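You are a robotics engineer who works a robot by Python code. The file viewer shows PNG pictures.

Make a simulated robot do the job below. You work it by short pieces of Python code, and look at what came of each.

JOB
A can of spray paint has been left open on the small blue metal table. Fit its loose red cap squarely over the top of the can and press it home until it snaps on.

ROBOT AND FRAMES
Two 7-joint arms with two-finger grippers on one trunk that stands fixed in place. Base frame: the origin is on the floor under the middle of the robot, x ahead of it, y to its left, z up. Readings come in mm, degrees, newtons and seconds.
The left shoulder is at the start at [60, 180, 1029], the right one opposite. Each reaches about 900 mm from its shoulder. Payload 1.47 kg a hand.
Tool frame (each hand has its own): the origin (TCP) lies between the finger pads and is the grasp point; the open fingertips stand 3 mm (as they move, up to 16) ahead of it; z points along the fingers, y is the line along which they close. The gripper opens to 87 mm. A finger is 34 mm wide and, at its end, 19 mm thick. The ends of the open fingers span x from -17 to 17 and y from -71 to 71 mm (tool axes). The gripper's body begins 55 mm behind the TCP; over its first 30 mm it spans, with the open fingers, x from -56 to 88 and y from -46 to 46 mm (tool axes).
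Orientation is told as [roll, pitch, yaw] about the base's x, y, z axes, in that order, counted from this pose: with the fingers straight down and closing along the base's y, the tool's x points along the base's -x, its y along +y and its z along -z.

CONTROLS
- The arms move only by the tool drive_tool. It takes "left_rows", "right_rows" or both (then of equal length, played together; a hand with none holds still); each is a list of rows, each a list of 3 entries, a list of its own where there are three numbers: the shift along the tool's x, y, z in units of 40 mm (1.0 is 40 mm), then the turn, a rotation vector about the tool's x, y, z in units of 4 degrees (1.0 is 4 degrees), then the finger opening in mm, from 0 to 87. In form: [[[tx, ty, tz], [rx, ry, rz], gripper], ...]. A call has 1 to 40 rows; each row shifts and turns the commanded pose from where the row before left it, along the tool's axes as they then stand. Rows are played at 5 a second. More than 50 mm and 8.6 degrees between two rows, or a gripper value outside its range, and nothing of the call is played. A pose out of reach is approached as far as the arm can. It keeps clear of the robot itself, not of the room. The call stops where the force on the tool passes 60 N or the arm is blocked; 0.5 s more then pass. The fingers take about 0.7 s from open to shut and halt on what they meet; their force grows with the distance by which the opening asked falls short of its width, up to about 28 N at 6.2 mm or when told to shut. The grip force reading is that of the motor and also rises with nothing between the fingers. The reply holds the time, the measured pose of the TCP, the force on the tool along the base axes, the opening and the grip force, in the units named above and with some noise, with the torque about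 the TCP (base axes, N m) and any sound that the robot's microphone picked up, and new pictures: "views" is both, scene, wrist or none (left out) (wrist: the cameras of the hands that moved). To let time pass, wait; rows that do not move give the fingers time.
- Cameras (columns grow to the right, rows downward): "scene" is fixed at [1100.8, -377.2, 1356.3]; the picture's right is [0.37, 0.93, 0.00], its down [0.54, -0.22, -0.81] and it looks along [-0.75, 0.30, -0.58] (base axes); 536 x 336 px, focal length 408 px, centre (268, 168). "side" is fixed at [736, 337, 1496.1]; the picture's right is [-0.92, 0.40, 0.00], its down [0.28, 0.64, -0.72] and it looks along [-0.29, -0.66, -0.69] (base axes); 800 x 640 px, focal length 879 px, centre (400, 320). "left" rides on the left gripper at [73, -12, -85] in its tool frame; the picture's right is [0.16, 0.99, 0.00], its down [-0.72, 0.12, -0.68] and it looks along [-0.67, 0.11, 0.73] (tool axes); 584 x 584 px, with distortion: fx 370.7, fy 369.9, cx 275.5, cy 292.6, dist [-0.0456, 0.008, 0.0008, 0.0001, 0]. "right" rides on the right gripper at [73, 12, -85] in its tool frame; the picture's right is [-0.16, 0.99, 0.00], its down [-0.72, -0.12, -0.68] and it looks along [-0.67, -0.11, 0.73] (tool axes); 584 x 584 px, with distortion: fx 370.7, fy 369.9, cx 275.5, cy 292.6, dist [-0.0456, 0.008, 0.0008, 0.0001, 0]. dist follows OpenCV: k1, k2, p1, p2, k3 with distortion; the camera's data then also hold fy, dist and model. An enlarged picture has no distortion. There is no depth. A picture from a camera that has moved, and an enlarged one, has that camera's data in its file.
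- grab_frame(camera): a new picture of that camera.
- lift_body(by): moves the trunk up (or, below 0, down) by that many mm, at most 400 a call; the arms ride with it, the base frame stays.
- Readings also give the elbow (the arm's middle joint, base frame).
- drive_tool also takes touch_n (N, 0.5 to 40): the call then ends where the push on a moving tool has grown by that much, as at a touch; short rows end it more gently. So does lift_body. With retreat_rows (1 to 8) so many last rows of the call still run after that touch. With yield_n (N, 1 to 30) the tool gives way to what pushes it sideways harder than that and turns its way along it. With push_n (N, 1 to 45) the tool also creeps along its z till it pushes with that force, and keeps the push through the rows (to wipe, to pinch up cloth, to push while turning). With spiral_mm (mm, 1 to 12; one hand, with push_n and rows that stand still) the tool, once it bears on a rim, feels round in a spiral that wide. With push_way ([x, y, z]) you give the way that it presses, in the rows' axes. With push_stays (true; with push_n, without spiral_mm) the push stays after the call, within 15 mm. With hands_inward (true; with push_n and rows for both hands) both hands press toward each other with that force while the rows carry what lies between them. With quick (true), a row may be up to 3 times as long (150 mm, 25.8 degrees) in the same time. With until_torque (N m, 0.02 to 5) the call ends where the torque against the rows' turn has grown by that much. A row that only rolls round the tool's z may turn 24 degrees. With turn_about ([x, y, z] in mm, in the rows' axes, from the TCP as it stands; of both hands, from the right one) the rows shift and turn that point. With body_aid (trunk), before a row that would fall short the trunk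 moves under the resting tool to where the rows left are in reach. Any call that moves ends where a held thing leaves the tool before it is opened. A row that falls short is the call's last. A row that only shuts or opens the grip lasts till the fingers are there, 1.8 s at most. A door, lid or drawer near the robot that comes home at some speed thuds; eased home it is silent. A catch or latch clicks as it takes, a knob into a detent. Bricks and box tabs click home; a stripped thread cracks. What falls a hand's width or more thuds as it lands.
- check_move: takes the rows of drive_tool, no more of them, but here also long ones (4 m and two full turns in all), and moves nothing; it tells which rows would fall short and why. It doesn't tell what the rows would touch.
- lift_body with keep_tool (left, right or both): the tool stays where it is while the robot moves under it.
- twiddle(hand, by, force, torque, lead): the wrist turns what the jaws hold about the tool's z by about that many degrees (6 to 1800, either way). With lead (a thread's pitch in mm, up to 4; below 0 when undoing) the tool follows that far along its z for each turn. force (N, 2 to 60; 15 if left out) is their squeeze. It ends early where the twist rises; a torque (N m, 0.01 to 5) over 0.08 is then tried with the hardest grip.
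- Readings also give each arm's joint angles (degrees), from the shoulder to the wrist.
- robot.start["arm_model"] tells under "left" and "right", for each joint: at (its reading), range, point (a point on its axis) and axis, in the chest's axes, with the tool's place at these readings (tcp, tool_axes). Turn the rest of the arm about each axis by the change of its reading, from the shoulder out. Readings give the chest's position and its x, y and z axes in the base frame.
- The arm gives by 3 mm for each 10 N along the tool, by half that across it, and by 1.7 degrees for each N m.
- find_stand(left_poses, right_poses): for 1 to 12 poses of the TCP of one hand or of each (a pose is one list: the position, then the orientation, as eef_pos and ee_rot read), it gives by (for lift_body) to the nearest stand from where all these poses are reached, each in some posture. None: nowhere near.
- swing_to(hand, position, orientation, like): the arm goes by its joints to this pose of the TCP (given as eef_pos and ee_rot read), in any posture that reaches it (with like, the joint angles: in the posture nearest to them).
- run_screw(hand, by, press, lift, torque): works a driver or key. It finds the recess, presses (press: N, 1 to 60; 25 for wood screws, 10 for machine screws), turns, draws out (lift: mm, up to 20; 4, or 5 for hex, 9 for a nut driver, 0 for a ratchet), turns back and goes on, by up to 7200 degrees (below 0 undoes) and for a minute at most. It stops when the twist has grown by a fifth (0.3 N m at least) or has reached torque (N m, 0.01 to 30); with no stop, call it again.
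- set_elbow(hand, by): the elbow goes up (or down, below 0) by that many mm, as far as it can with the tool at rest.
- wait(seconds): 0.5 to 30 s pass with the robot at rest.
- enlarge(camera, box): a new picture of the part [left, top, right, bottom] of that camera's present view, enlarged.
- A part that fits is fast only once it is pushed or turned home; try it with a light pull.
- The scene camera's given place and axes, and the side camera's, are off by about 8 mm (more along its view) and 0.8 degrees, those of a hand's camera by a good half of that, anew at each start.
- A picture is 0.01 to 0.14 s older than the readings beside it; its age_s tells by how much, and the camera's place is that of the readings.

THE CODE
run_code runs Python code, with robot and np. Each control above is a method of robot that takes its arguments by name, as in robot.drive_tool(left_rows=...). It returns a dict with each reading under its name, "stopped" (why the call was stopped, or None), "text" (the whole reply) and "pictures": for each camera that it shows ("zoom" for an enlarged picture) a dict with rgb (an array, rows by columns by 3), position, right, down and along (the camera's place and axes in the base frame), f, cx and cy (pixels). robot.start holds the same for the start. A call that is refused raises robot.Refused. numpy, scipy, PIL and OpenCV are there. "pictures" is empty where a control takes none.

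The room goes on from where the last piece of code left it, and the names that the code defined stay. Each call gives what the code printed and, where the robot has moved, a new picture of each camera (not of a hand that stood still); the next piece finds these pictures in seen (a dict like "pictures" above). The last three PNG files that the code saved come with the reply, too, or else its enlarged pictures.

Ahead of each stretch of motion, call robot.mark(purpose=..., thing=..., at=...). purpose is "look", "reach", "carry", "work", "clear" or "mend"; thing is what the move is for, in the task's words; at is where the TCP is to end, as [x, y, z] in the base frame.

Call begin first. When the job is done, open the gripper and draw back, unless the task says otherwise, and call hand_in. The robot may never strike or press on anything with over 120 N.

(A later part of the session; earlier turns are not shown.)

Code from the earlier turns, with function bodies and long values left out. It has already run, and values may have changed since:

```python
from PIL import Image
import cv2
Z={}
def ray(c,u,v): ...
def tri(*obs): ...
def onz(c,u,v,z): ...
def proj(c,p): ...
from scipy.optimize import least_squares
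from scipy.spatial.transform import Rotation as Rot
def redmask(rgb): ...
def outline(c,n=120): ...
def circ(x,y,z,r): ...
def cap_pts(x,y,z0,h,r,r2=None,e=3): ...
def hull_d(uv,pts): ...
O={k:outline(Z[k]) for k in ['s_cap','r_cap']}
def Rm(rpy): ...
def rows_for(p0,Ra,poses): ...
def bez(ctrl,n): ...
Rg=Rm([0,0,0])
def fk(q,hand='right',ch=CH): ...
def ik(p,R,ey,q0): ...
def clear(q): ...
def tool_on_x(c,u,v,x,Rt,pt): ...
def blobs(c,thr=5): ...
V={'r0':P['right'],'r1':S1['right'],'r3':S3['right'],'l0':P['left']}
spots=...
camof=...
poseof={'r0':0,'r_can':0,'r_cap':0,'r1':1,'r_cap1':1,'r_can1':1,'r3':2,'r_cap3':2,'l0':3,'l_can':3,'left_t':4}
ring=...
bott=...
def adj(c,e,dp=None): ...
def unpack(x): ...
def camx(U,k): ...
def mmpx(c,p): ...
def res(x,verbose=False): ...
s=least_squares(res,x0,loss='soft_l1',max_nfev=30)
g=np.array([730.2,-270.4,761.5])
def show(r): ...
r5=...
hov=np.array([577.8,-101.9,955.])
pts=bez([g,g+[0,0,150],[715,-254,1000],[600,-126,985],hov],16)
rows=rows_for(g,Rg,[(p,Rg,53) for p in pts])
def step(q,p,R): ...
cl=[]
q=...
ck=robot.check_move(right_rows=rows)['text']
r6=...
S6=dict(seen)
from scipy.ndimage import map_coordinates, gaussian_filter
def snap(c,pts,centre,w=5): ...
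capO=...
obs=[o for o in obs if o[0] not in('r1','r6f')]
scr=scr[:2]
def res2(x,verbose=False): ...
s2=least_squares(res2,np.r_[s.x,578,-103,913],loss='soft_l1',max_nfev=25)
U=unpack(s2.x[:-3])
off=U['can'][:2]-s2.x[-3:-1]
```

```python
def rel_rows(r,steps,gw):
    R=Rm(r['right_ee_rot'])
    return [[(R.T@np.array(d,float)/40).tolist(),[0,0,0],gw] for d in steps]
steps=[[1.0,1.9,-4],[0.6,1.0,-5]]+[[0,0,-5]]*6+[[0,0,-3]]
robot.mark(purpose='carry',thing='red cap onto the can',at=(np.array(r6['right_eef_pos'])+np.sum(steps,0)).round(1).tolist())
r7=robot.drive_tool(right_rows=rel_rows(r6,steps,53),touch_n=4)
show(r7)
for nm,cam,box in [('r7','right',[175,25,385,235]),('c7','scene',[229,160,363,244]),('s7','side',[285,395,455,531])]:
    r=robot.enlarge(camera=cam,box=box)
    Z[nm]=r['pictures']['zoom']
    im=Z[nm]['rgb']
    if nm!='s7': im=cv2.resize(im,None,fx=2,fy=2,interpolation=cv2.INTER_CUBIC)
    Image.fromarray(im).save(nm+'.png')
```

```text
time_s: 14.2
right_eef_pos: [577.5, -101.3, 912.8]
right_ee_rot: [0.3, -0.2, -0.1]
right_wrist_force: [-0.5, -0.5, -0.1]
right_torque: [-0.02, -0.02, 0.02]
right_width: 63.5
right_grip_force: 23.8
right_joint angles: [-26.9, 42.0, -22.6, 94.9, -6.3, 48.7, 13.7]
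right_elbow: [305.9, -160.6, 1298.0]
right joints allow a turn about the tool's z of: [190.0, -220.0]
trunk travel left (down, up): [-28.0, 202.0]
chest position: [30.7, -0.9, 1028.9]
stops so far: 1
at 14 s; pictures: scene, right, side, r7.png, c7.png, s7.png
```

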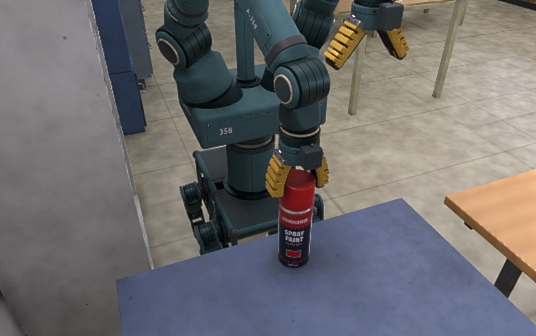

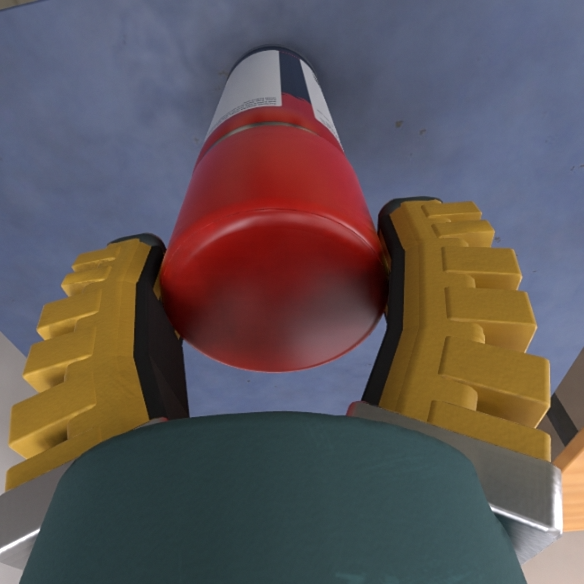

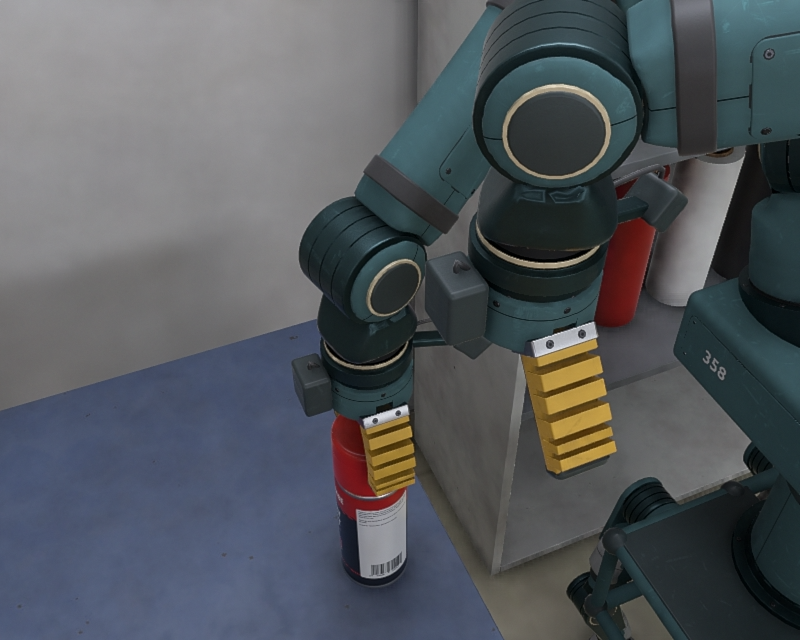

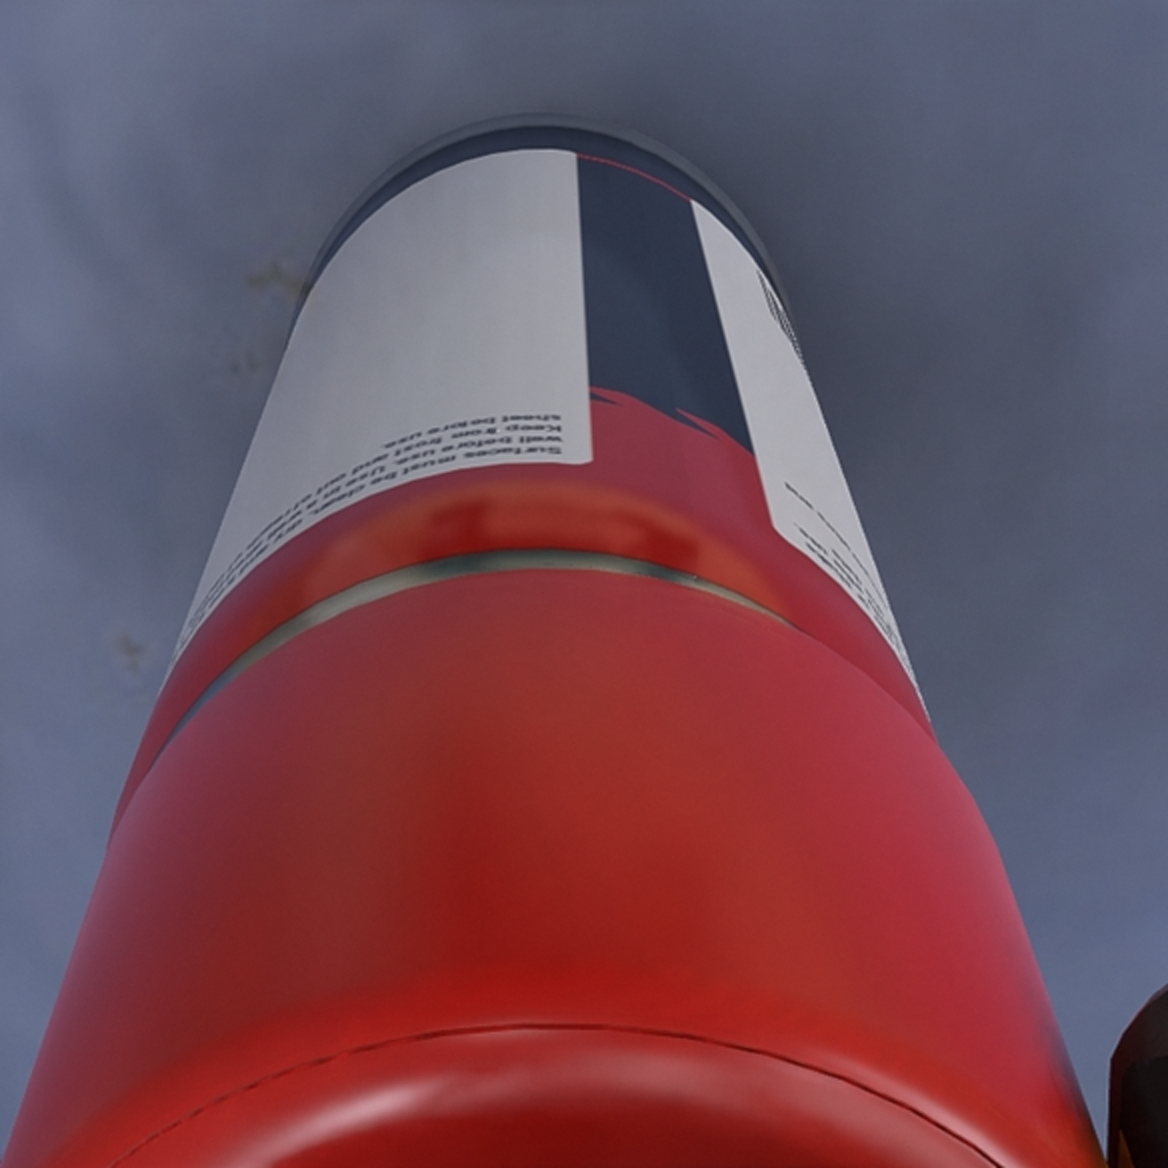

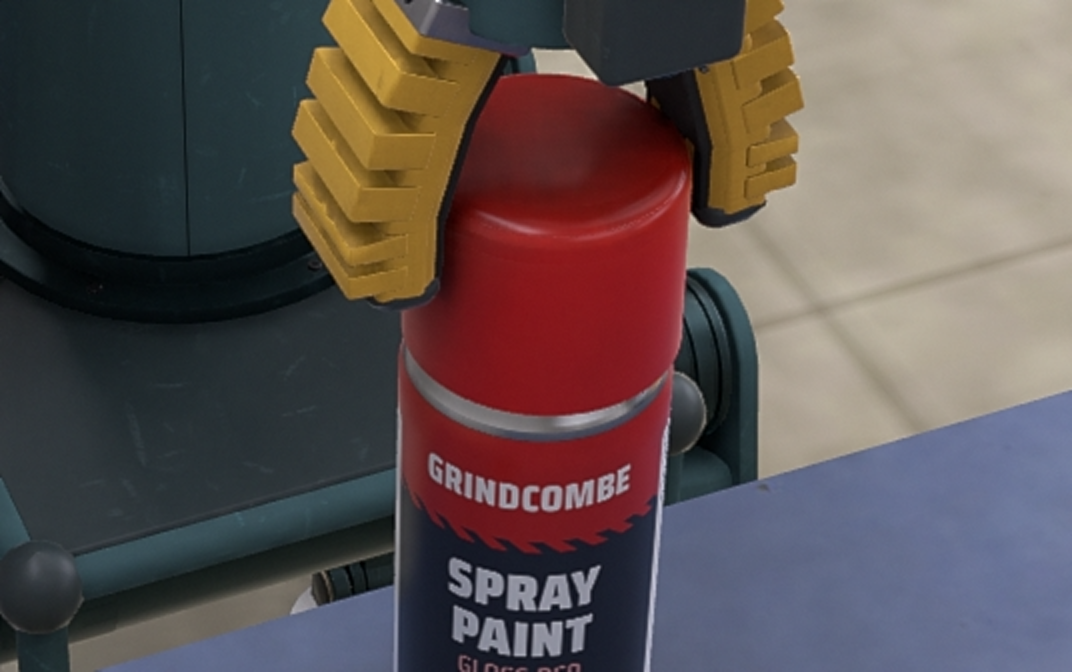

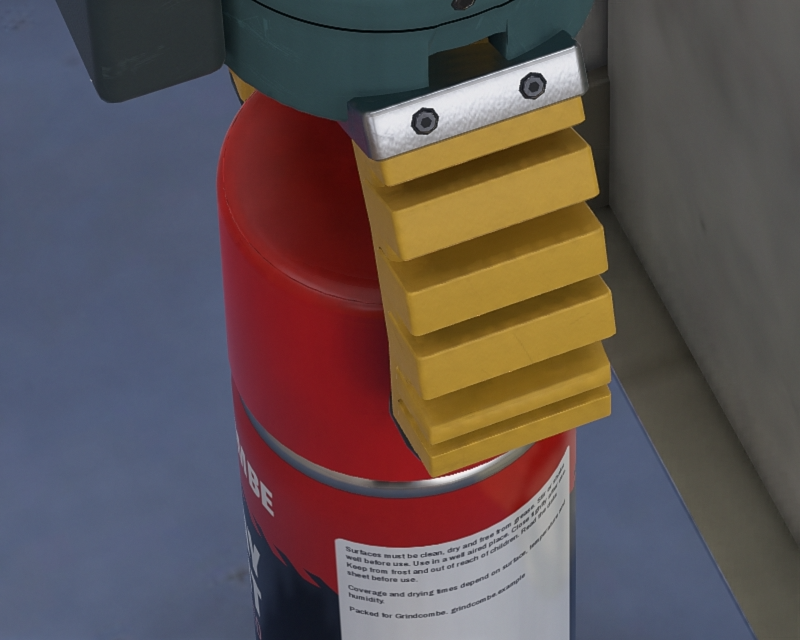

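```python
V.update({k:Z[k] for k in ['r7','c7','s7']});camof.update({'r7':'right','c7':'scene','s7':'side'})
cO={'c7':snap(Z['c7'],np.array([(402,320),(420,365),(460,396),(540,415),(610,405),(660,375),(682,320),(687,240),(520,75),(560,73),(630,92)])/2,(272,130),3),
    's7':snap(Z['s7'],[(240,115),(220,165),(219,220),(225,300),(231,360),(260,425),(310,461),(380,481)],(390,280)),
    'r7':snap(Z['r7'],np.array([(20,1110),(60,985),(95,890),(200,712),(280,645),(400,592),(540,569),(650,579),(740,606),(985,825),(1020,915),(1060,1035)])/2,(275,520),4)}
_,_,h,ra,rb=U['cap']
rr7=snap(Z['r7'],np.array([(215,680),(270,630),(340,590),(420,564),(540,548),(650,560),(730,592)])/2,(270,480),3)
c7=camx(U,'r7');ax,ay,zs,rs,_,zn=U['can']
sr=least_squares(lambda p:hull_d(proj(c7,circ(p[0],p[1],zs,rs)),rr7),[ax,ay]);print('can by hand cam',sr.x.round(2),sr.fun.round(1))
c7['position']=c7['position']-np.r_[sr.x-[ax,ay],0]
CC={'r7':c7,'c7':camx(U,'c7'),'s7':camx(U,'s7')}
for ks in [['c7','s7'],['c7','r7'],['c7','s7','r7']]:
    f=lambda p:np.concatenate([hull_d(proj(CC[k],cap_pts(*p,h,ra,rb)),cO[k])*mmpx(CC[k],p) for k in ks])
    sf=least_squares(f,[ax,ay,871],loss='soft_l1',f_scale=0.2);print(ks,sf.x.round(2),'off',(U['can'][:2]-sf.x[:2]).round(2),np.std(sf.fun).round(2))
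```

```text
can by hand cam [ 578.72 -100.75] [ 0.3 -0.  -0.1 -0.3 -0.1  0.1  0.2]
['c7', 's7'] [ 577.95 -100.39  871.71] off [ 0.07 -0.95] 0.13
['c7', 'r7'] [ 577.87 -100.31  871.63] off [ 0.14 -1.03] 0.1
['c7', 's7', 'r7'] [ 577.89 -100.34  871.67] off [ 0.13 -1.01] 0.11
at 14 s; pictures: none, as the robot has not moved
```

```python
steps=[[0.1,-1.0,-2]]+[[0,0,-2]]*8
robot.mark(purpose='work',thing='press the red cap onto the can',at=[577.6,-102.3,900])
r8=robot.drive_tool(right_rows=rel_rows(r7,steps,53),touch_n=5)
show(r8)
def look(tag):
    for nm,cam,box in [('r'+tag,'right',[175,25,385,235]),('c'+tag,'scene',[229,160,363,244]),('s'+tag,'side',[285,395,455,531])]:
        r=robot.enlarge(camera=cam,box=box)
        Z[nm]=r['pictures']['zoom'];V[nm]=Z[nm];camof[nm]=cam
        im=Z[nm]['rgb']
        if cam=='scene': im=cv2.resize(im,None,fx=2,fy=2,interpolation=cv2.INTER_CUBIC)
        Image.fromarray(im).save(nm+'.png')
look('8')
```

```text
time_s: 15.7
right_eef_pos: [578.0, -102.8, 908.7]
right_ee_rot: [0.3, -0.2, -0.1]
right_wrist_force: [-0.5, 0.8, 0.3]
right_torque: [0.01, 0.04, 0.03]
right_width: 63.5
right_grip_force: 23.4
right_joint angles: [-26.5, 42.4, -22.5, 95.0, -6.3, 48.2, 13.5]
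right_elbow: [310.8, -165.0, 1293.9]
right joints allow a turn about the tool's z of: [190.0, -220.0]
trunk travel left (down, up): [-28.0, 202.0]
chest position: [30.6, -0.9, 1028.9]
stops so far: 1
stopped in row 5 (right hand): the force on the tool changed by as much as was asked; the commanded pose now lies on the row's line, as far along as the tool got
at 16 s; pictures: scene, right, side, r8.png, c8.png, s8.png
```

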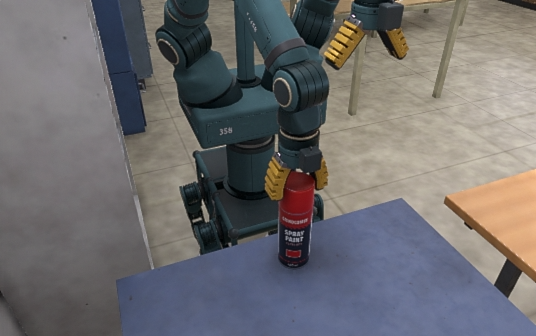

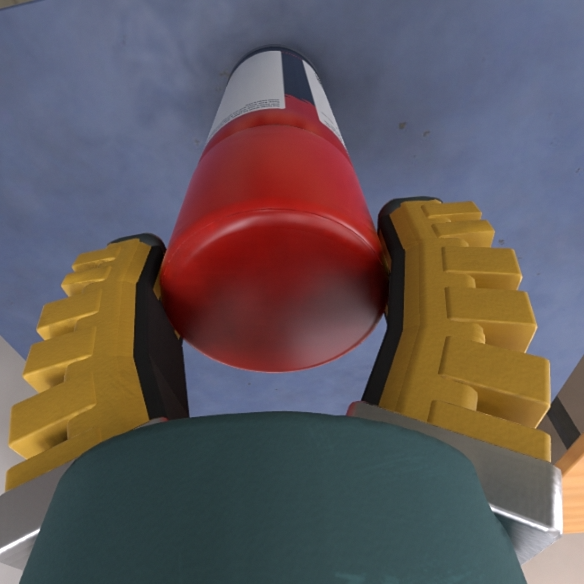

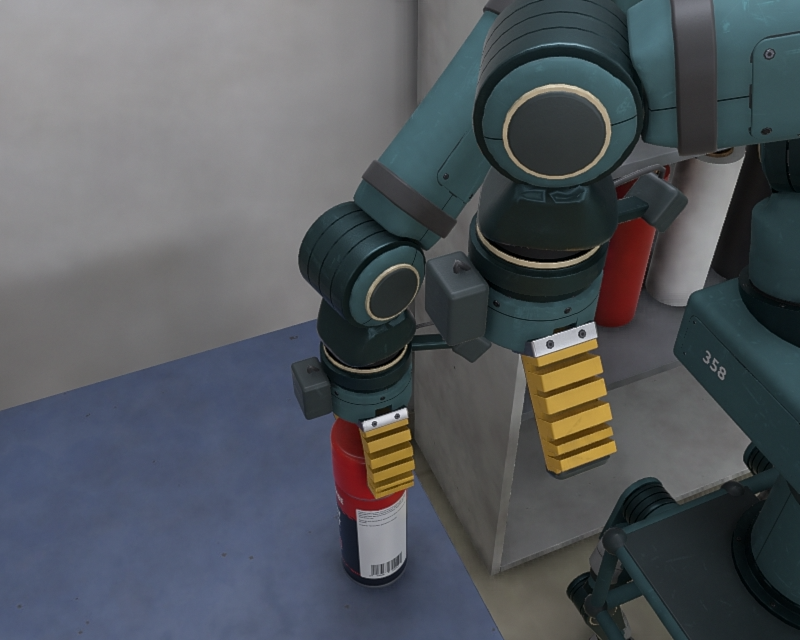

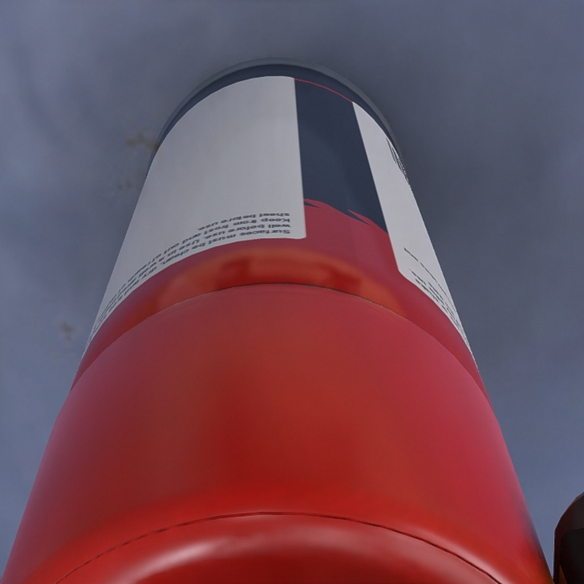

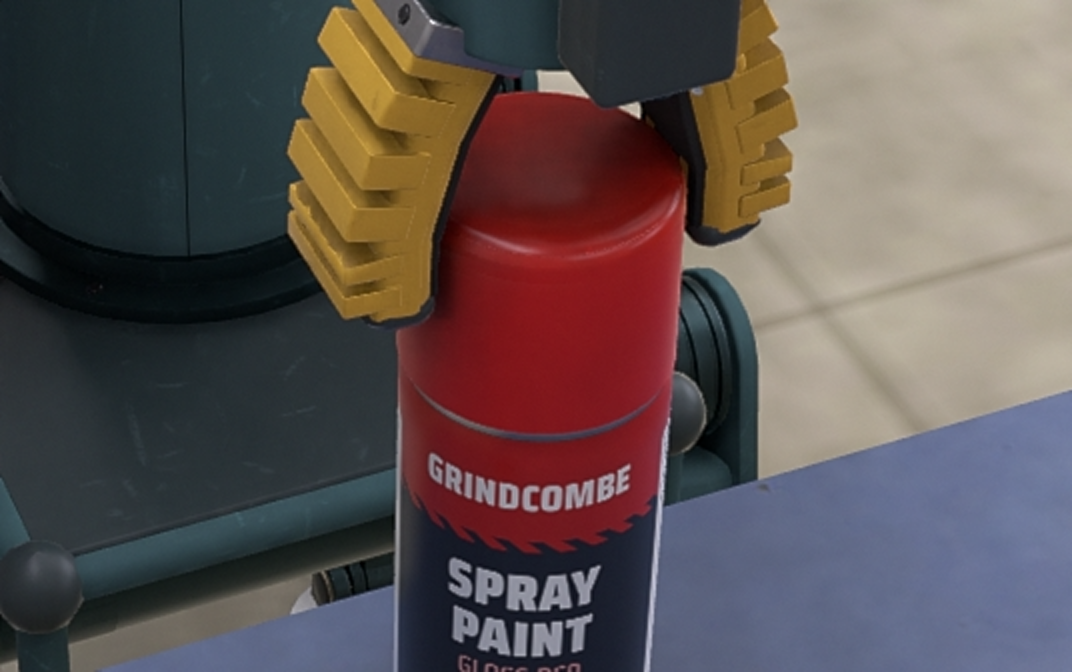

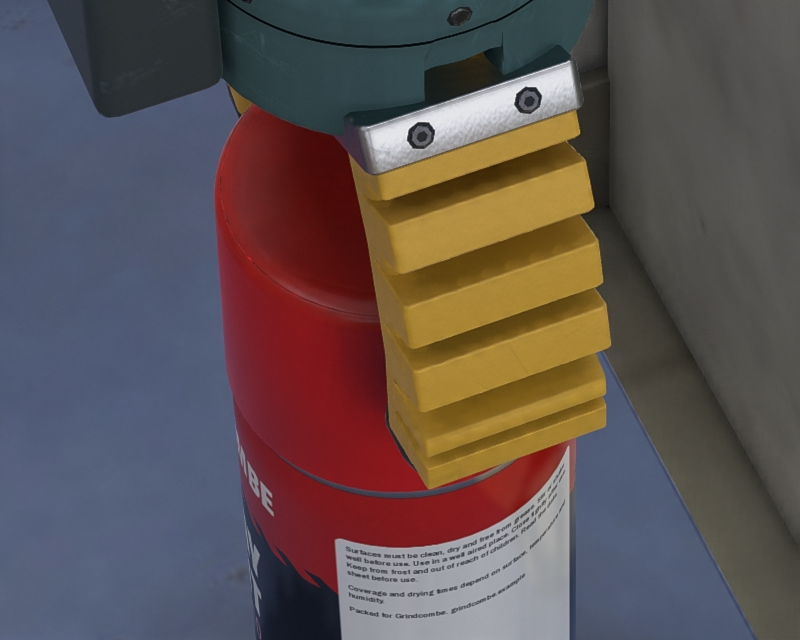

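```python
robot.mark(purpose='work',thing='press the red cap home',at=[578,-102.8,904])
r9=robot.drive_tool(right_rows=[[[0,0,0],[0,0,0],53]]*8,push_n=32)
show(r9)
look('9')
```

```text
time_s: 17.6
right_eef_pos: [579.5, -101.2, 896.5]
right_ee_rot: [0.3, -0.6, 0.0]
right_wrist_force: [-1.9, -0.3, 26.6]
right_mean force: [-0.98, -0.59, 20.41]
right_torque: [-0.03, 0.04, 0.04]
right_width: 66.8
right_grip_force: 23.4
right_joint angles: [-25.9, 43.5, -22.3, 95.2, -6.2, 46.3, 13.4]
right_elbow: [313.2, -159.3, 1290.5]
right joints allow a turn about the tool's z of: [180.0, -220.0]
trunk travel left (down, up): [-28.0, 202.0]
chest position: [29.1, 0.3, 1029.3]
heard: snap
stops so far: 1
at 18 s; pictures: scene, right, side, r9.png, c9.png, s9.png
```

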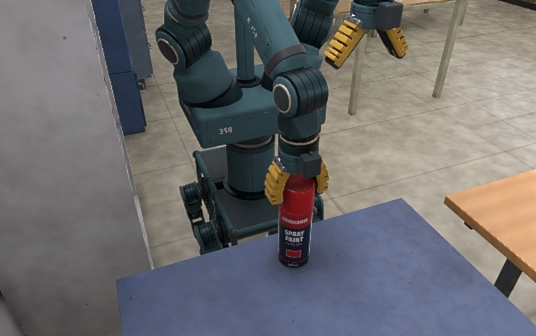

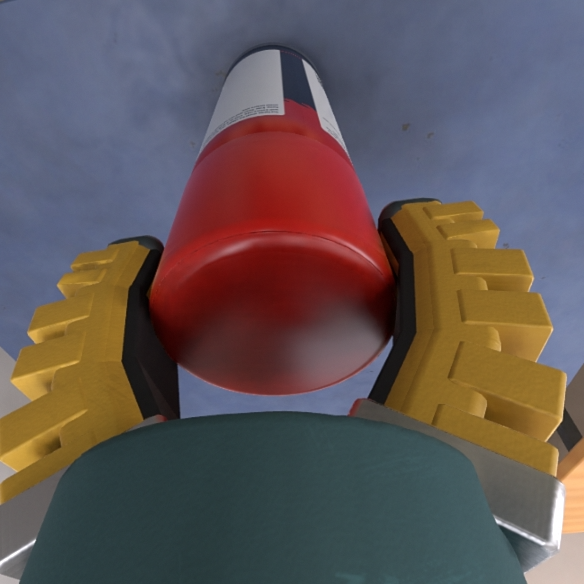

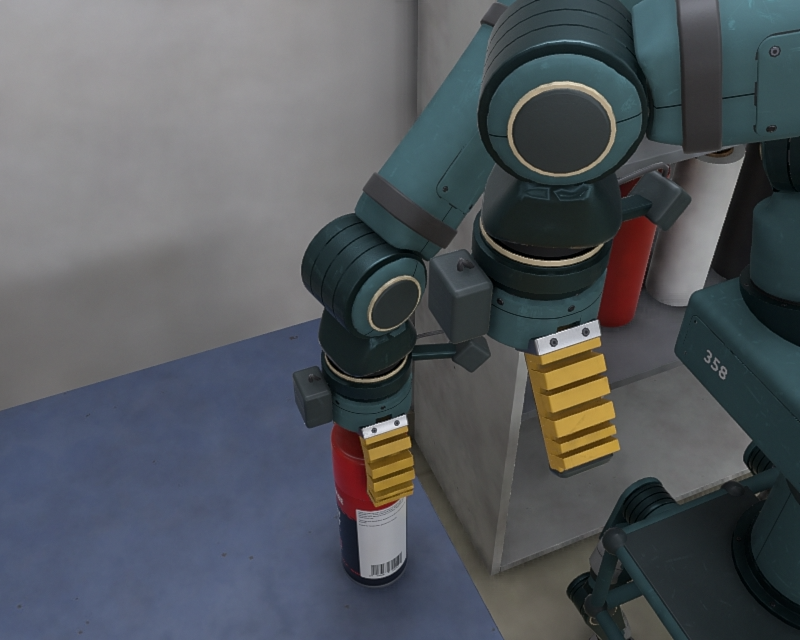

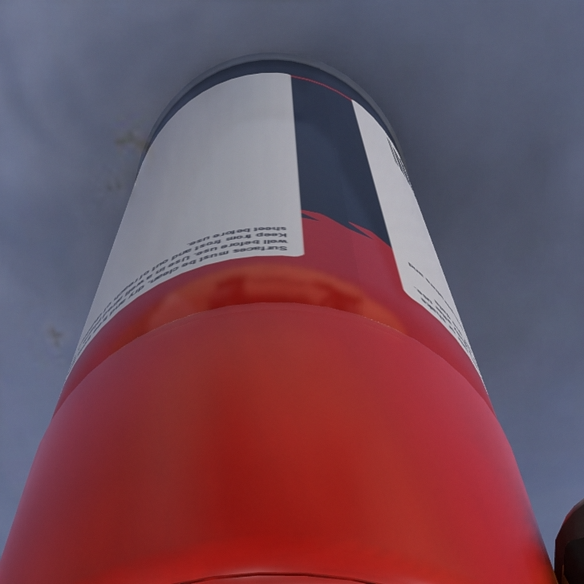

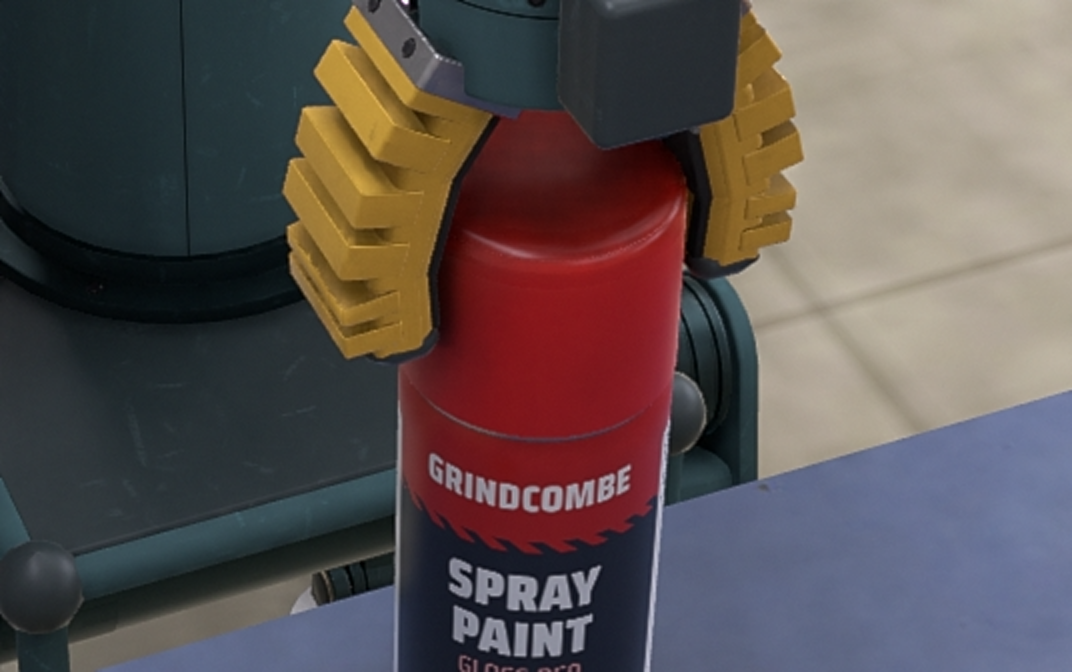

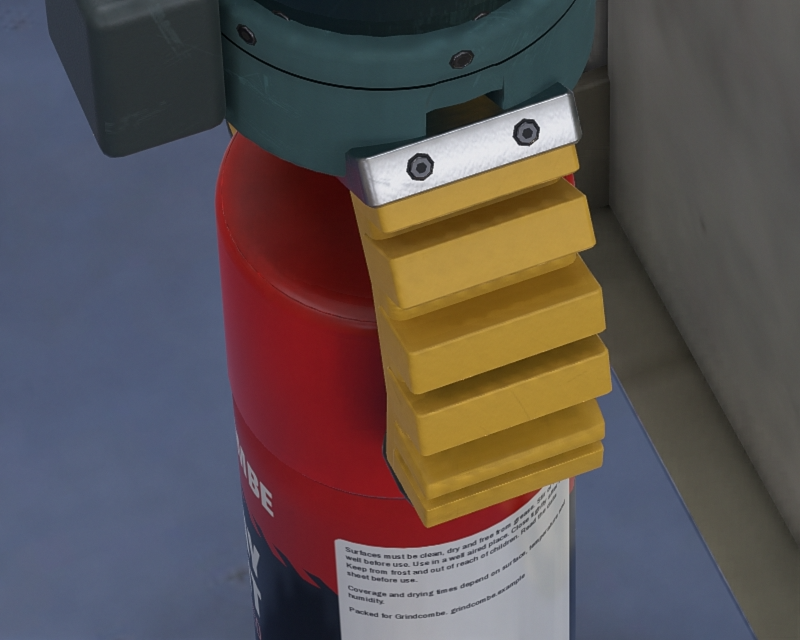

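```python
robot.mark(purpose='work',thing='light pull on the red cap',at=[578.5,-102,902])
r10=robot.drive_tool(right_rows=rel_rows(r9,[[0,0,3],[0,0,3],[0,0,3],[0,0,2],[0,0,0],[0,0,0],[0,0,0]],53))
show(r10)
look('10')
```

```text
time_s: 19.1
right_eef_pos: [579.4, -101.1, 896.8]
right_ee_rot: [0.2, -0.5, -0.1]
right_wrist_force: [1.0, -1.6, 3.9]
right_mean force: [0.21, -0.99, 4.47]
right_torque: [0.04, -0.09, -0.03]
right_width: 67.1
right_grip_force: 23.5
right_joint angles: [-26.0, 43.3, -22.3, 95.3, -6.3, 46.6, 13.5]
right_elbow: [316.0, -162.2, 1292.5]
right joints allow a turn about the tool's z of: [190.0, -220.0]
trunk travel left (down, up): [-28.0, 202.0]
chest position: [29.5, -0.4, 1028.9]
stops so far: 1
at 19 s; pictures: scene, side, r10.png, c10.png, s10.png
```

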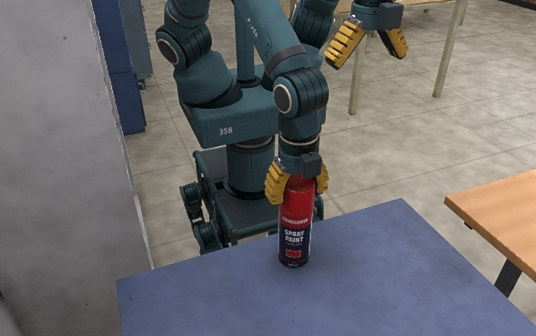

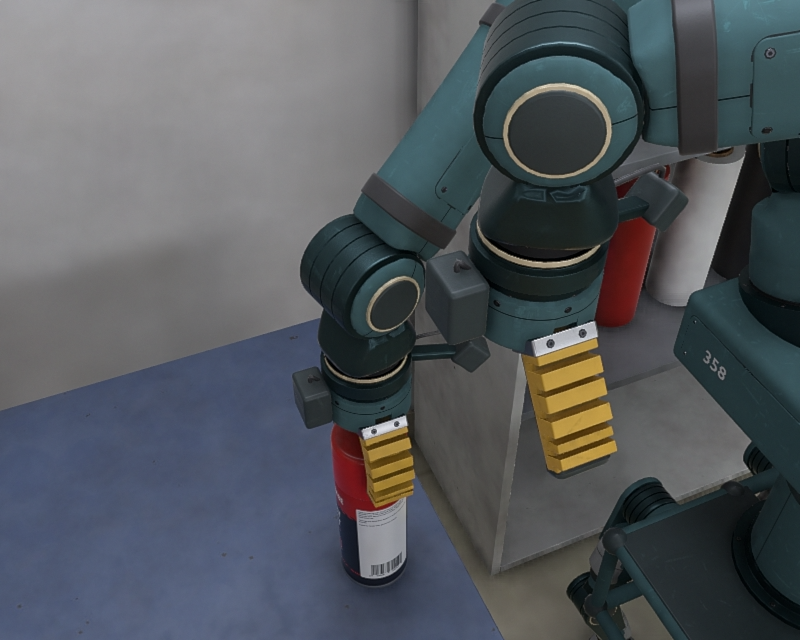

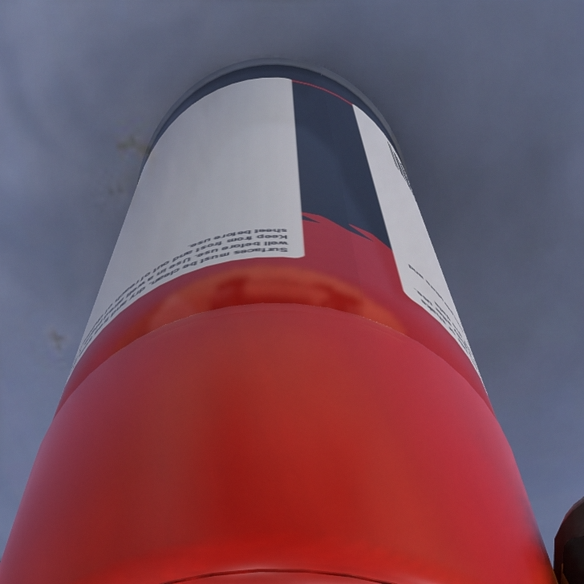

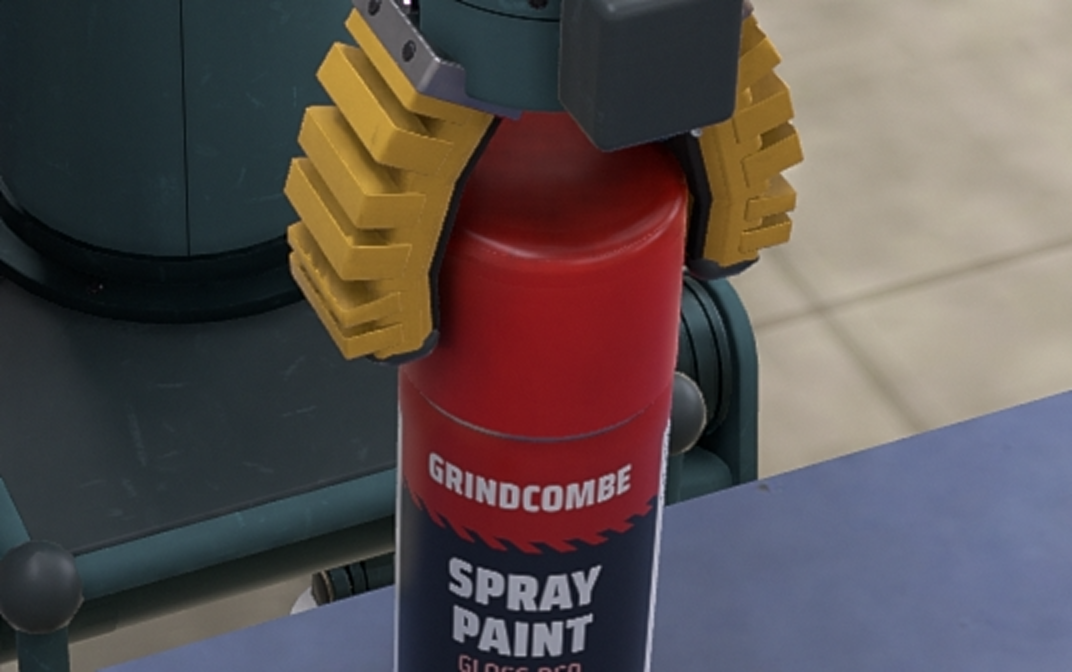

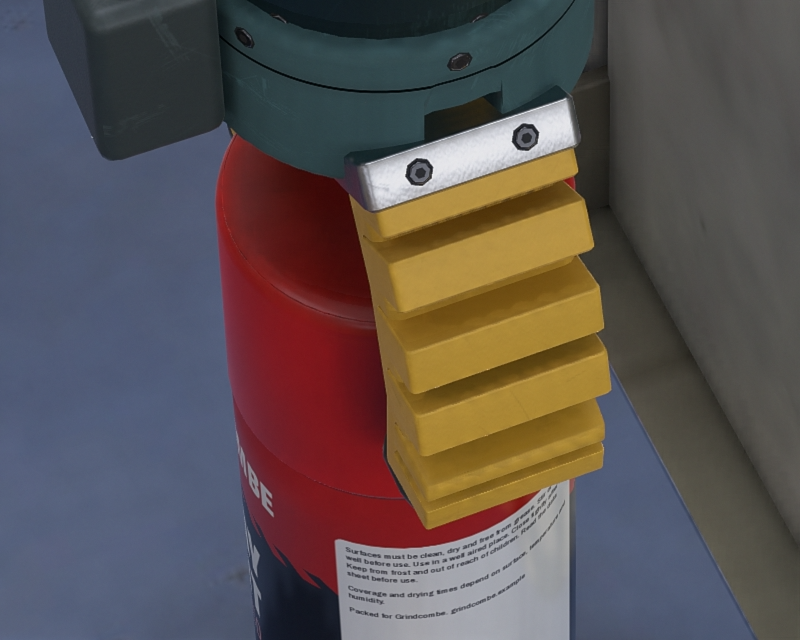

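```python
r11=robot.drive_tool(right_rows=rel_rows(r10,[[0,0,2.5],[0,0,2.5],[0,0,2],[0,0,0],[0,0,0],[0,0,0]],53))
show(r11)
look('11')
```

```text
time_s: 20.4
right_eef_pos: [577.9, -102.2, 901.5]
right_ee_rot: [0.2, -0.1, 0.0]
right_wrist_force: [1.3, 0.3, -4.3]
right_mean force: [-0.16, 0.02, -3.73]
right_torque: [-0.01, -0.02, 0.02]
right_width: 67.1
right_grip_force: 23.1
right_joint angles: [-26.1, 42.9, -22.4, 95.3, -6.4, 47.2, 13.5]
right_elbow: [311.5, -163.6, 1292.4]
right joints allow a turn about the tool's z of: [190.0, -220.0]
trunk travel left (down, up): [-28.0, 202.0]
chest position: [29.9, -0.4, 1028.8]
stops so far: 1
at 20 s; pictures: scene, right, side, r11.png, c11.png, s11.png
```

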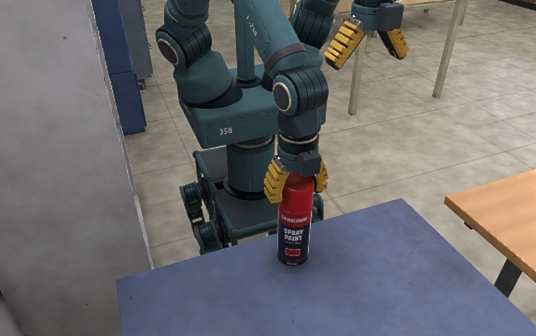

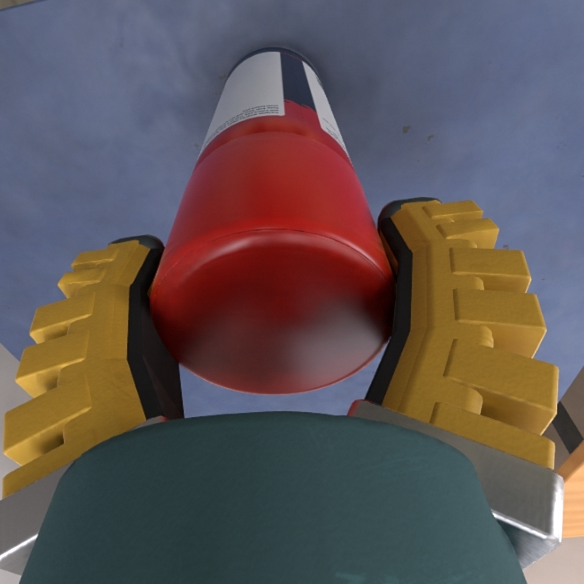

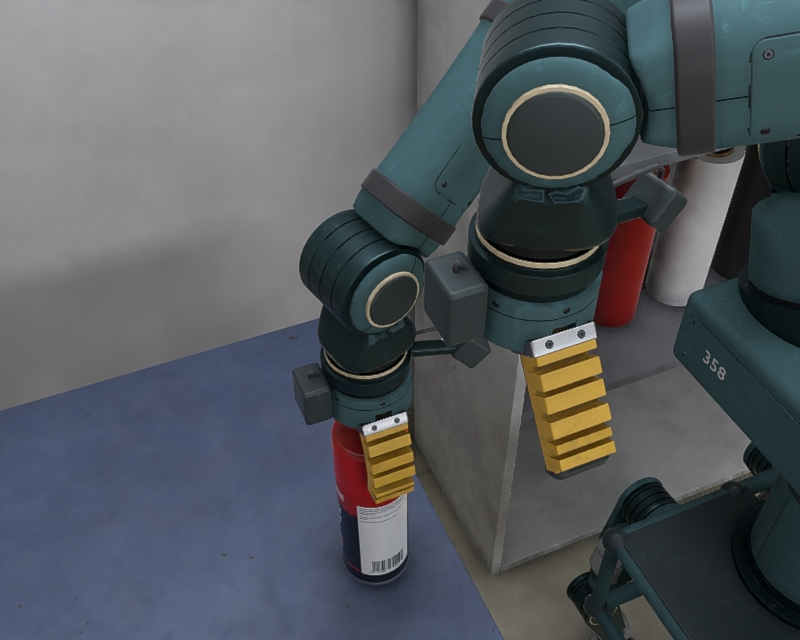

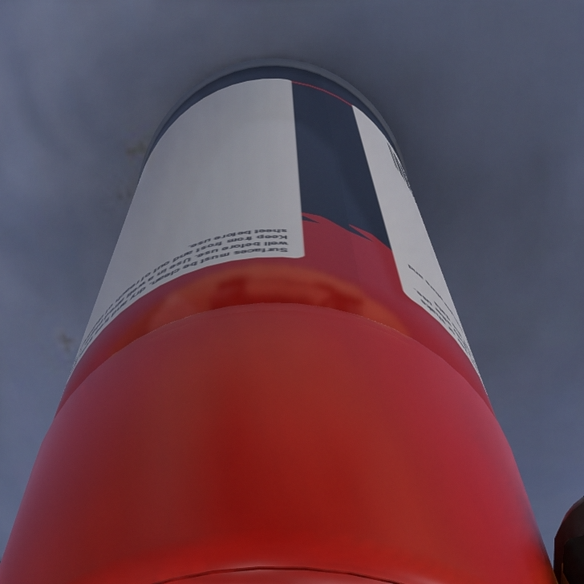

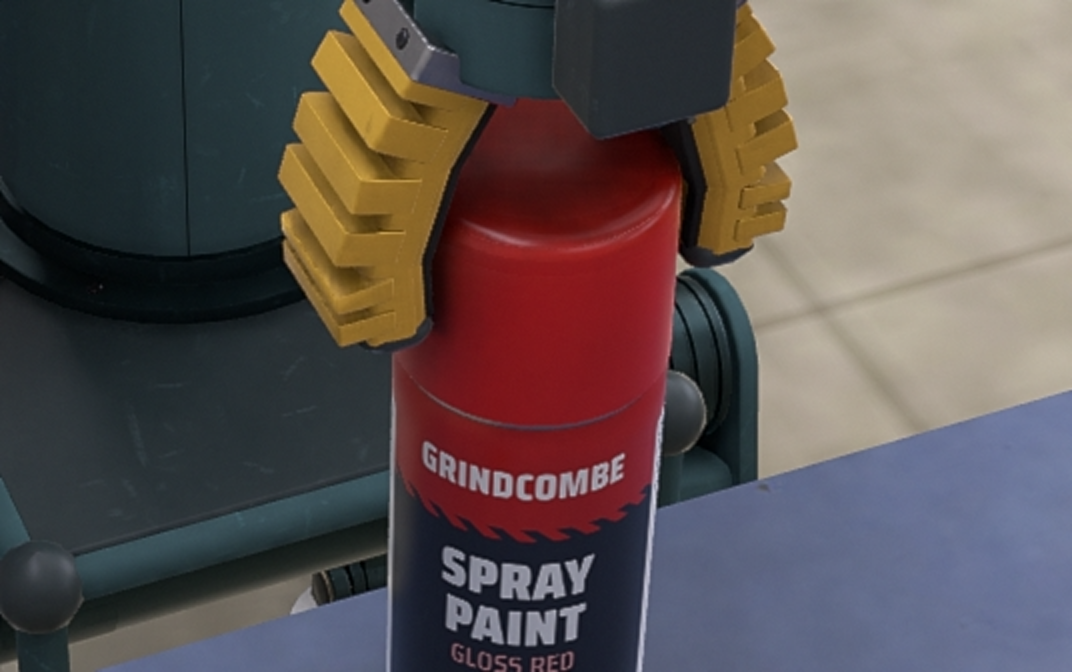

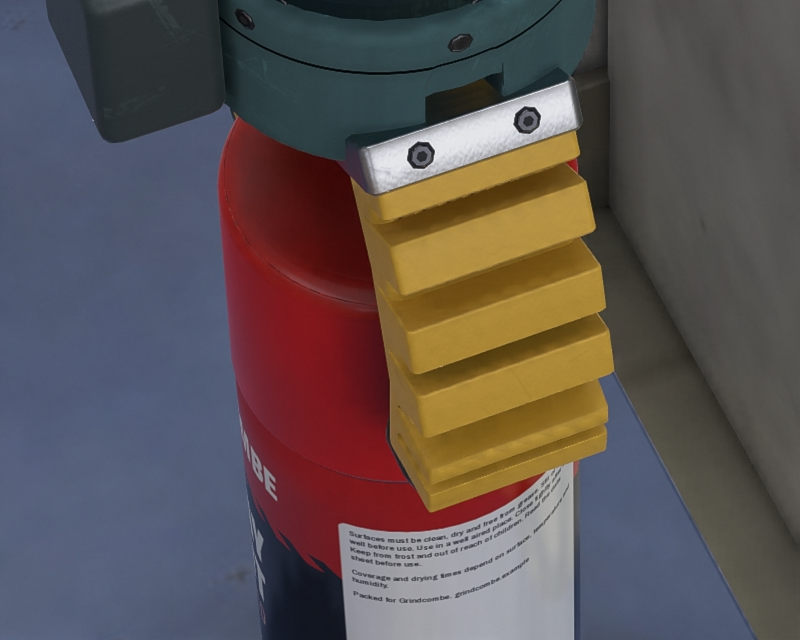

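```python
robot.mark(purpose='carry',thing='capped can, back onto the table',at=[578,-102,897])
r12=robot.drive_tool(right_rows=rel_rows(r11,[[0,0,-2.5],[0,0,-2],[0,0,-1.2],[0,0,0],[0,0,0]],53))
print(r12['right_eef_pos'],r12['right_mean force'],r12['stopped'])
if r12['right_mean force'][2]>-1.5:
    p0=np.array(r12['right_eef_pos']);end=np.array([570,-165,1015.])
    robot.mark(purpose='clear',thing='capped can',at=end.tolist())
    Rn=Rm(r12['right_ee_rot'])
    pts=bez([p0,p0+[0,0,60],p0+[0,0,100],end],8)
    rows=[[[0,0,0],[0,0,0],87]]+rows_for(p0,Rn,[(p,Rn,87) for p in pts])
    r13=robot.drive_tool(right_rows=rows)
    show(r13)
    for nm,cam,box in [('c13','scene',[205,160,385,273]),('s13','side',[250,400,490,592])]:
        Z[nm]=robot.enlarge(camera=cam,box=box)['pictures']['zoom'];im=Z[nm]['rgb']
        if cam=='scene': im=cv2.resize(im,None,fx=2,fy=2,interpolation=cv2.INTER_CUBIC)
        Image.fromarray(im).save(nm+'.png')
```

```text
[579.2, -102.6, 897.5] [0.02, -1.13, 1.75] None
time_s: 24.2
right_eef_pos: [568.3, -165.8, 1015.5]
right_ee_rot: [0.2, -0.4, -0.1]
right_wrist_force: [0.6, 0.2, 0.6]
right_torque: [0.02, -0.02, -0.01]
right_width: 87.3
right_grip_force: 0.0
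right_joint angles: [-25.8, 30.1, -24.2, 92.5, -9.1, 61.2, 8.9]
right_elbow: [258.3, -209.7, 1334.6]
right joints allow a turn about the tool's z of: [220.0, -200.0]
trunk travel left (down, up): [-28.0, 202.0]
chest position: [29.7, -0.5, 1028.9]
stops so far: 1
at 24 s; pictures: scene, right, side, c13.png, s13.png
```

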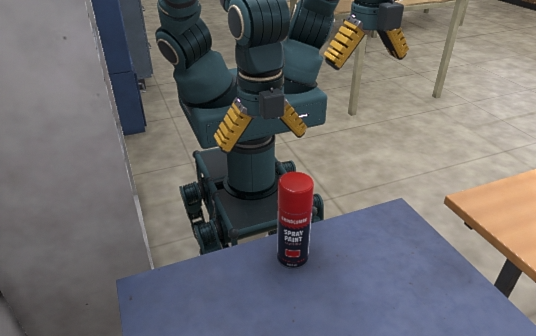

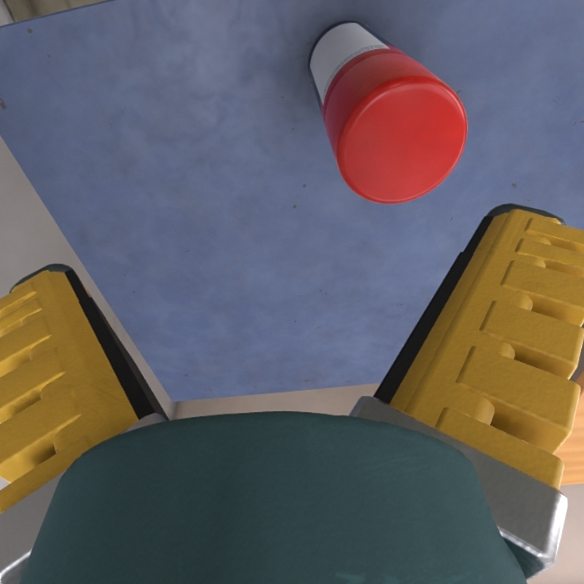

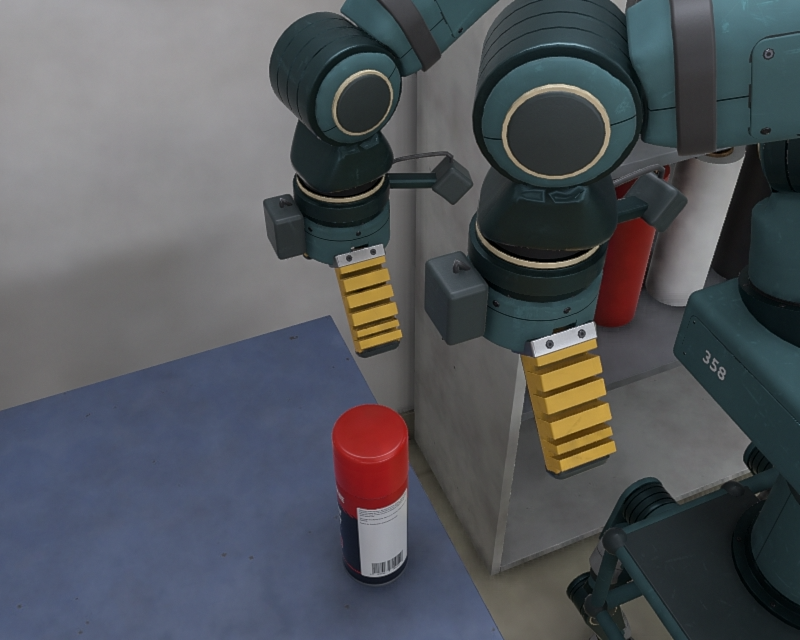

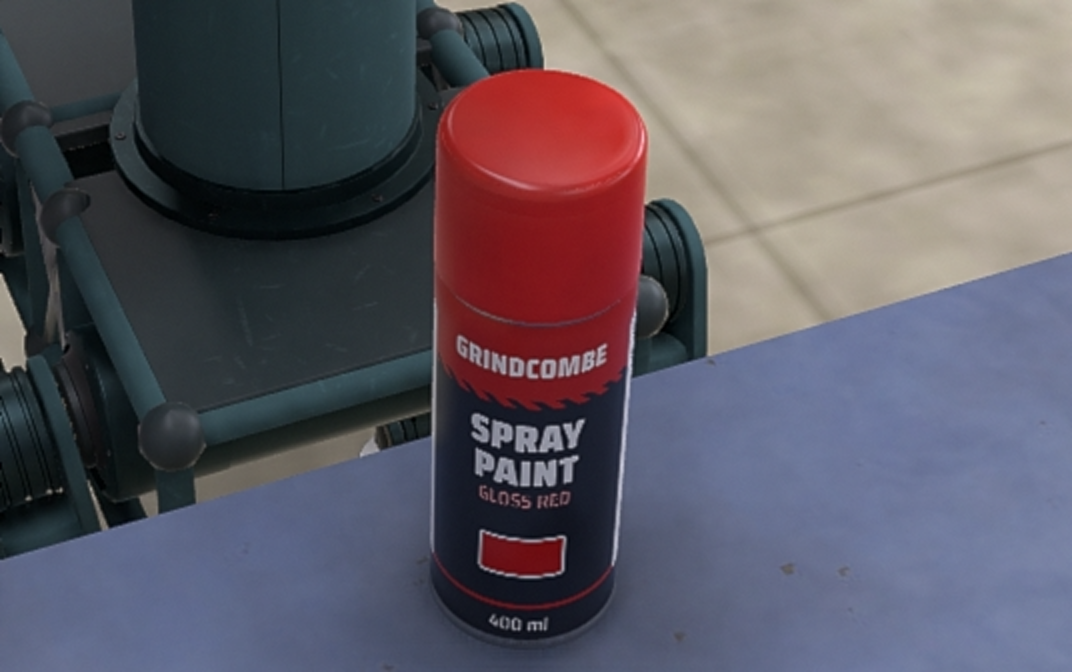

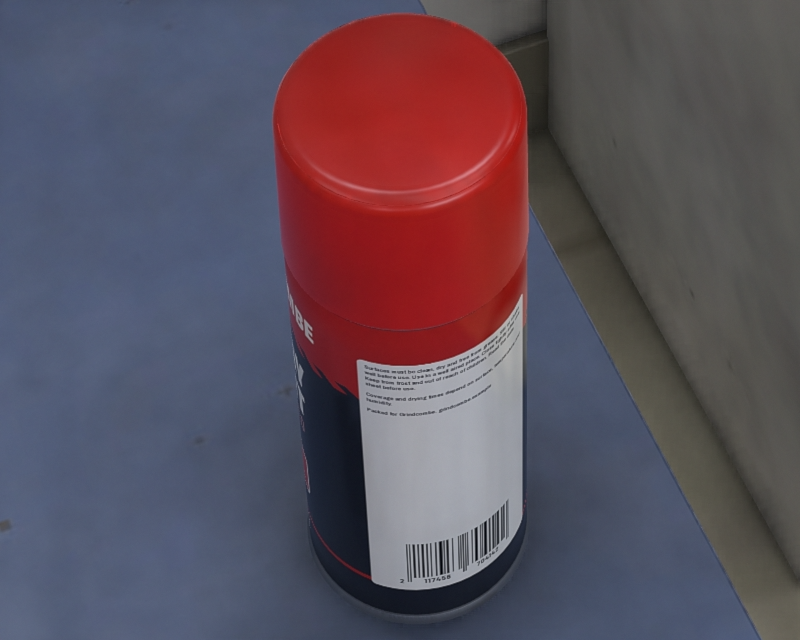

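Request:
hand_in()

```text
Handed in.
```

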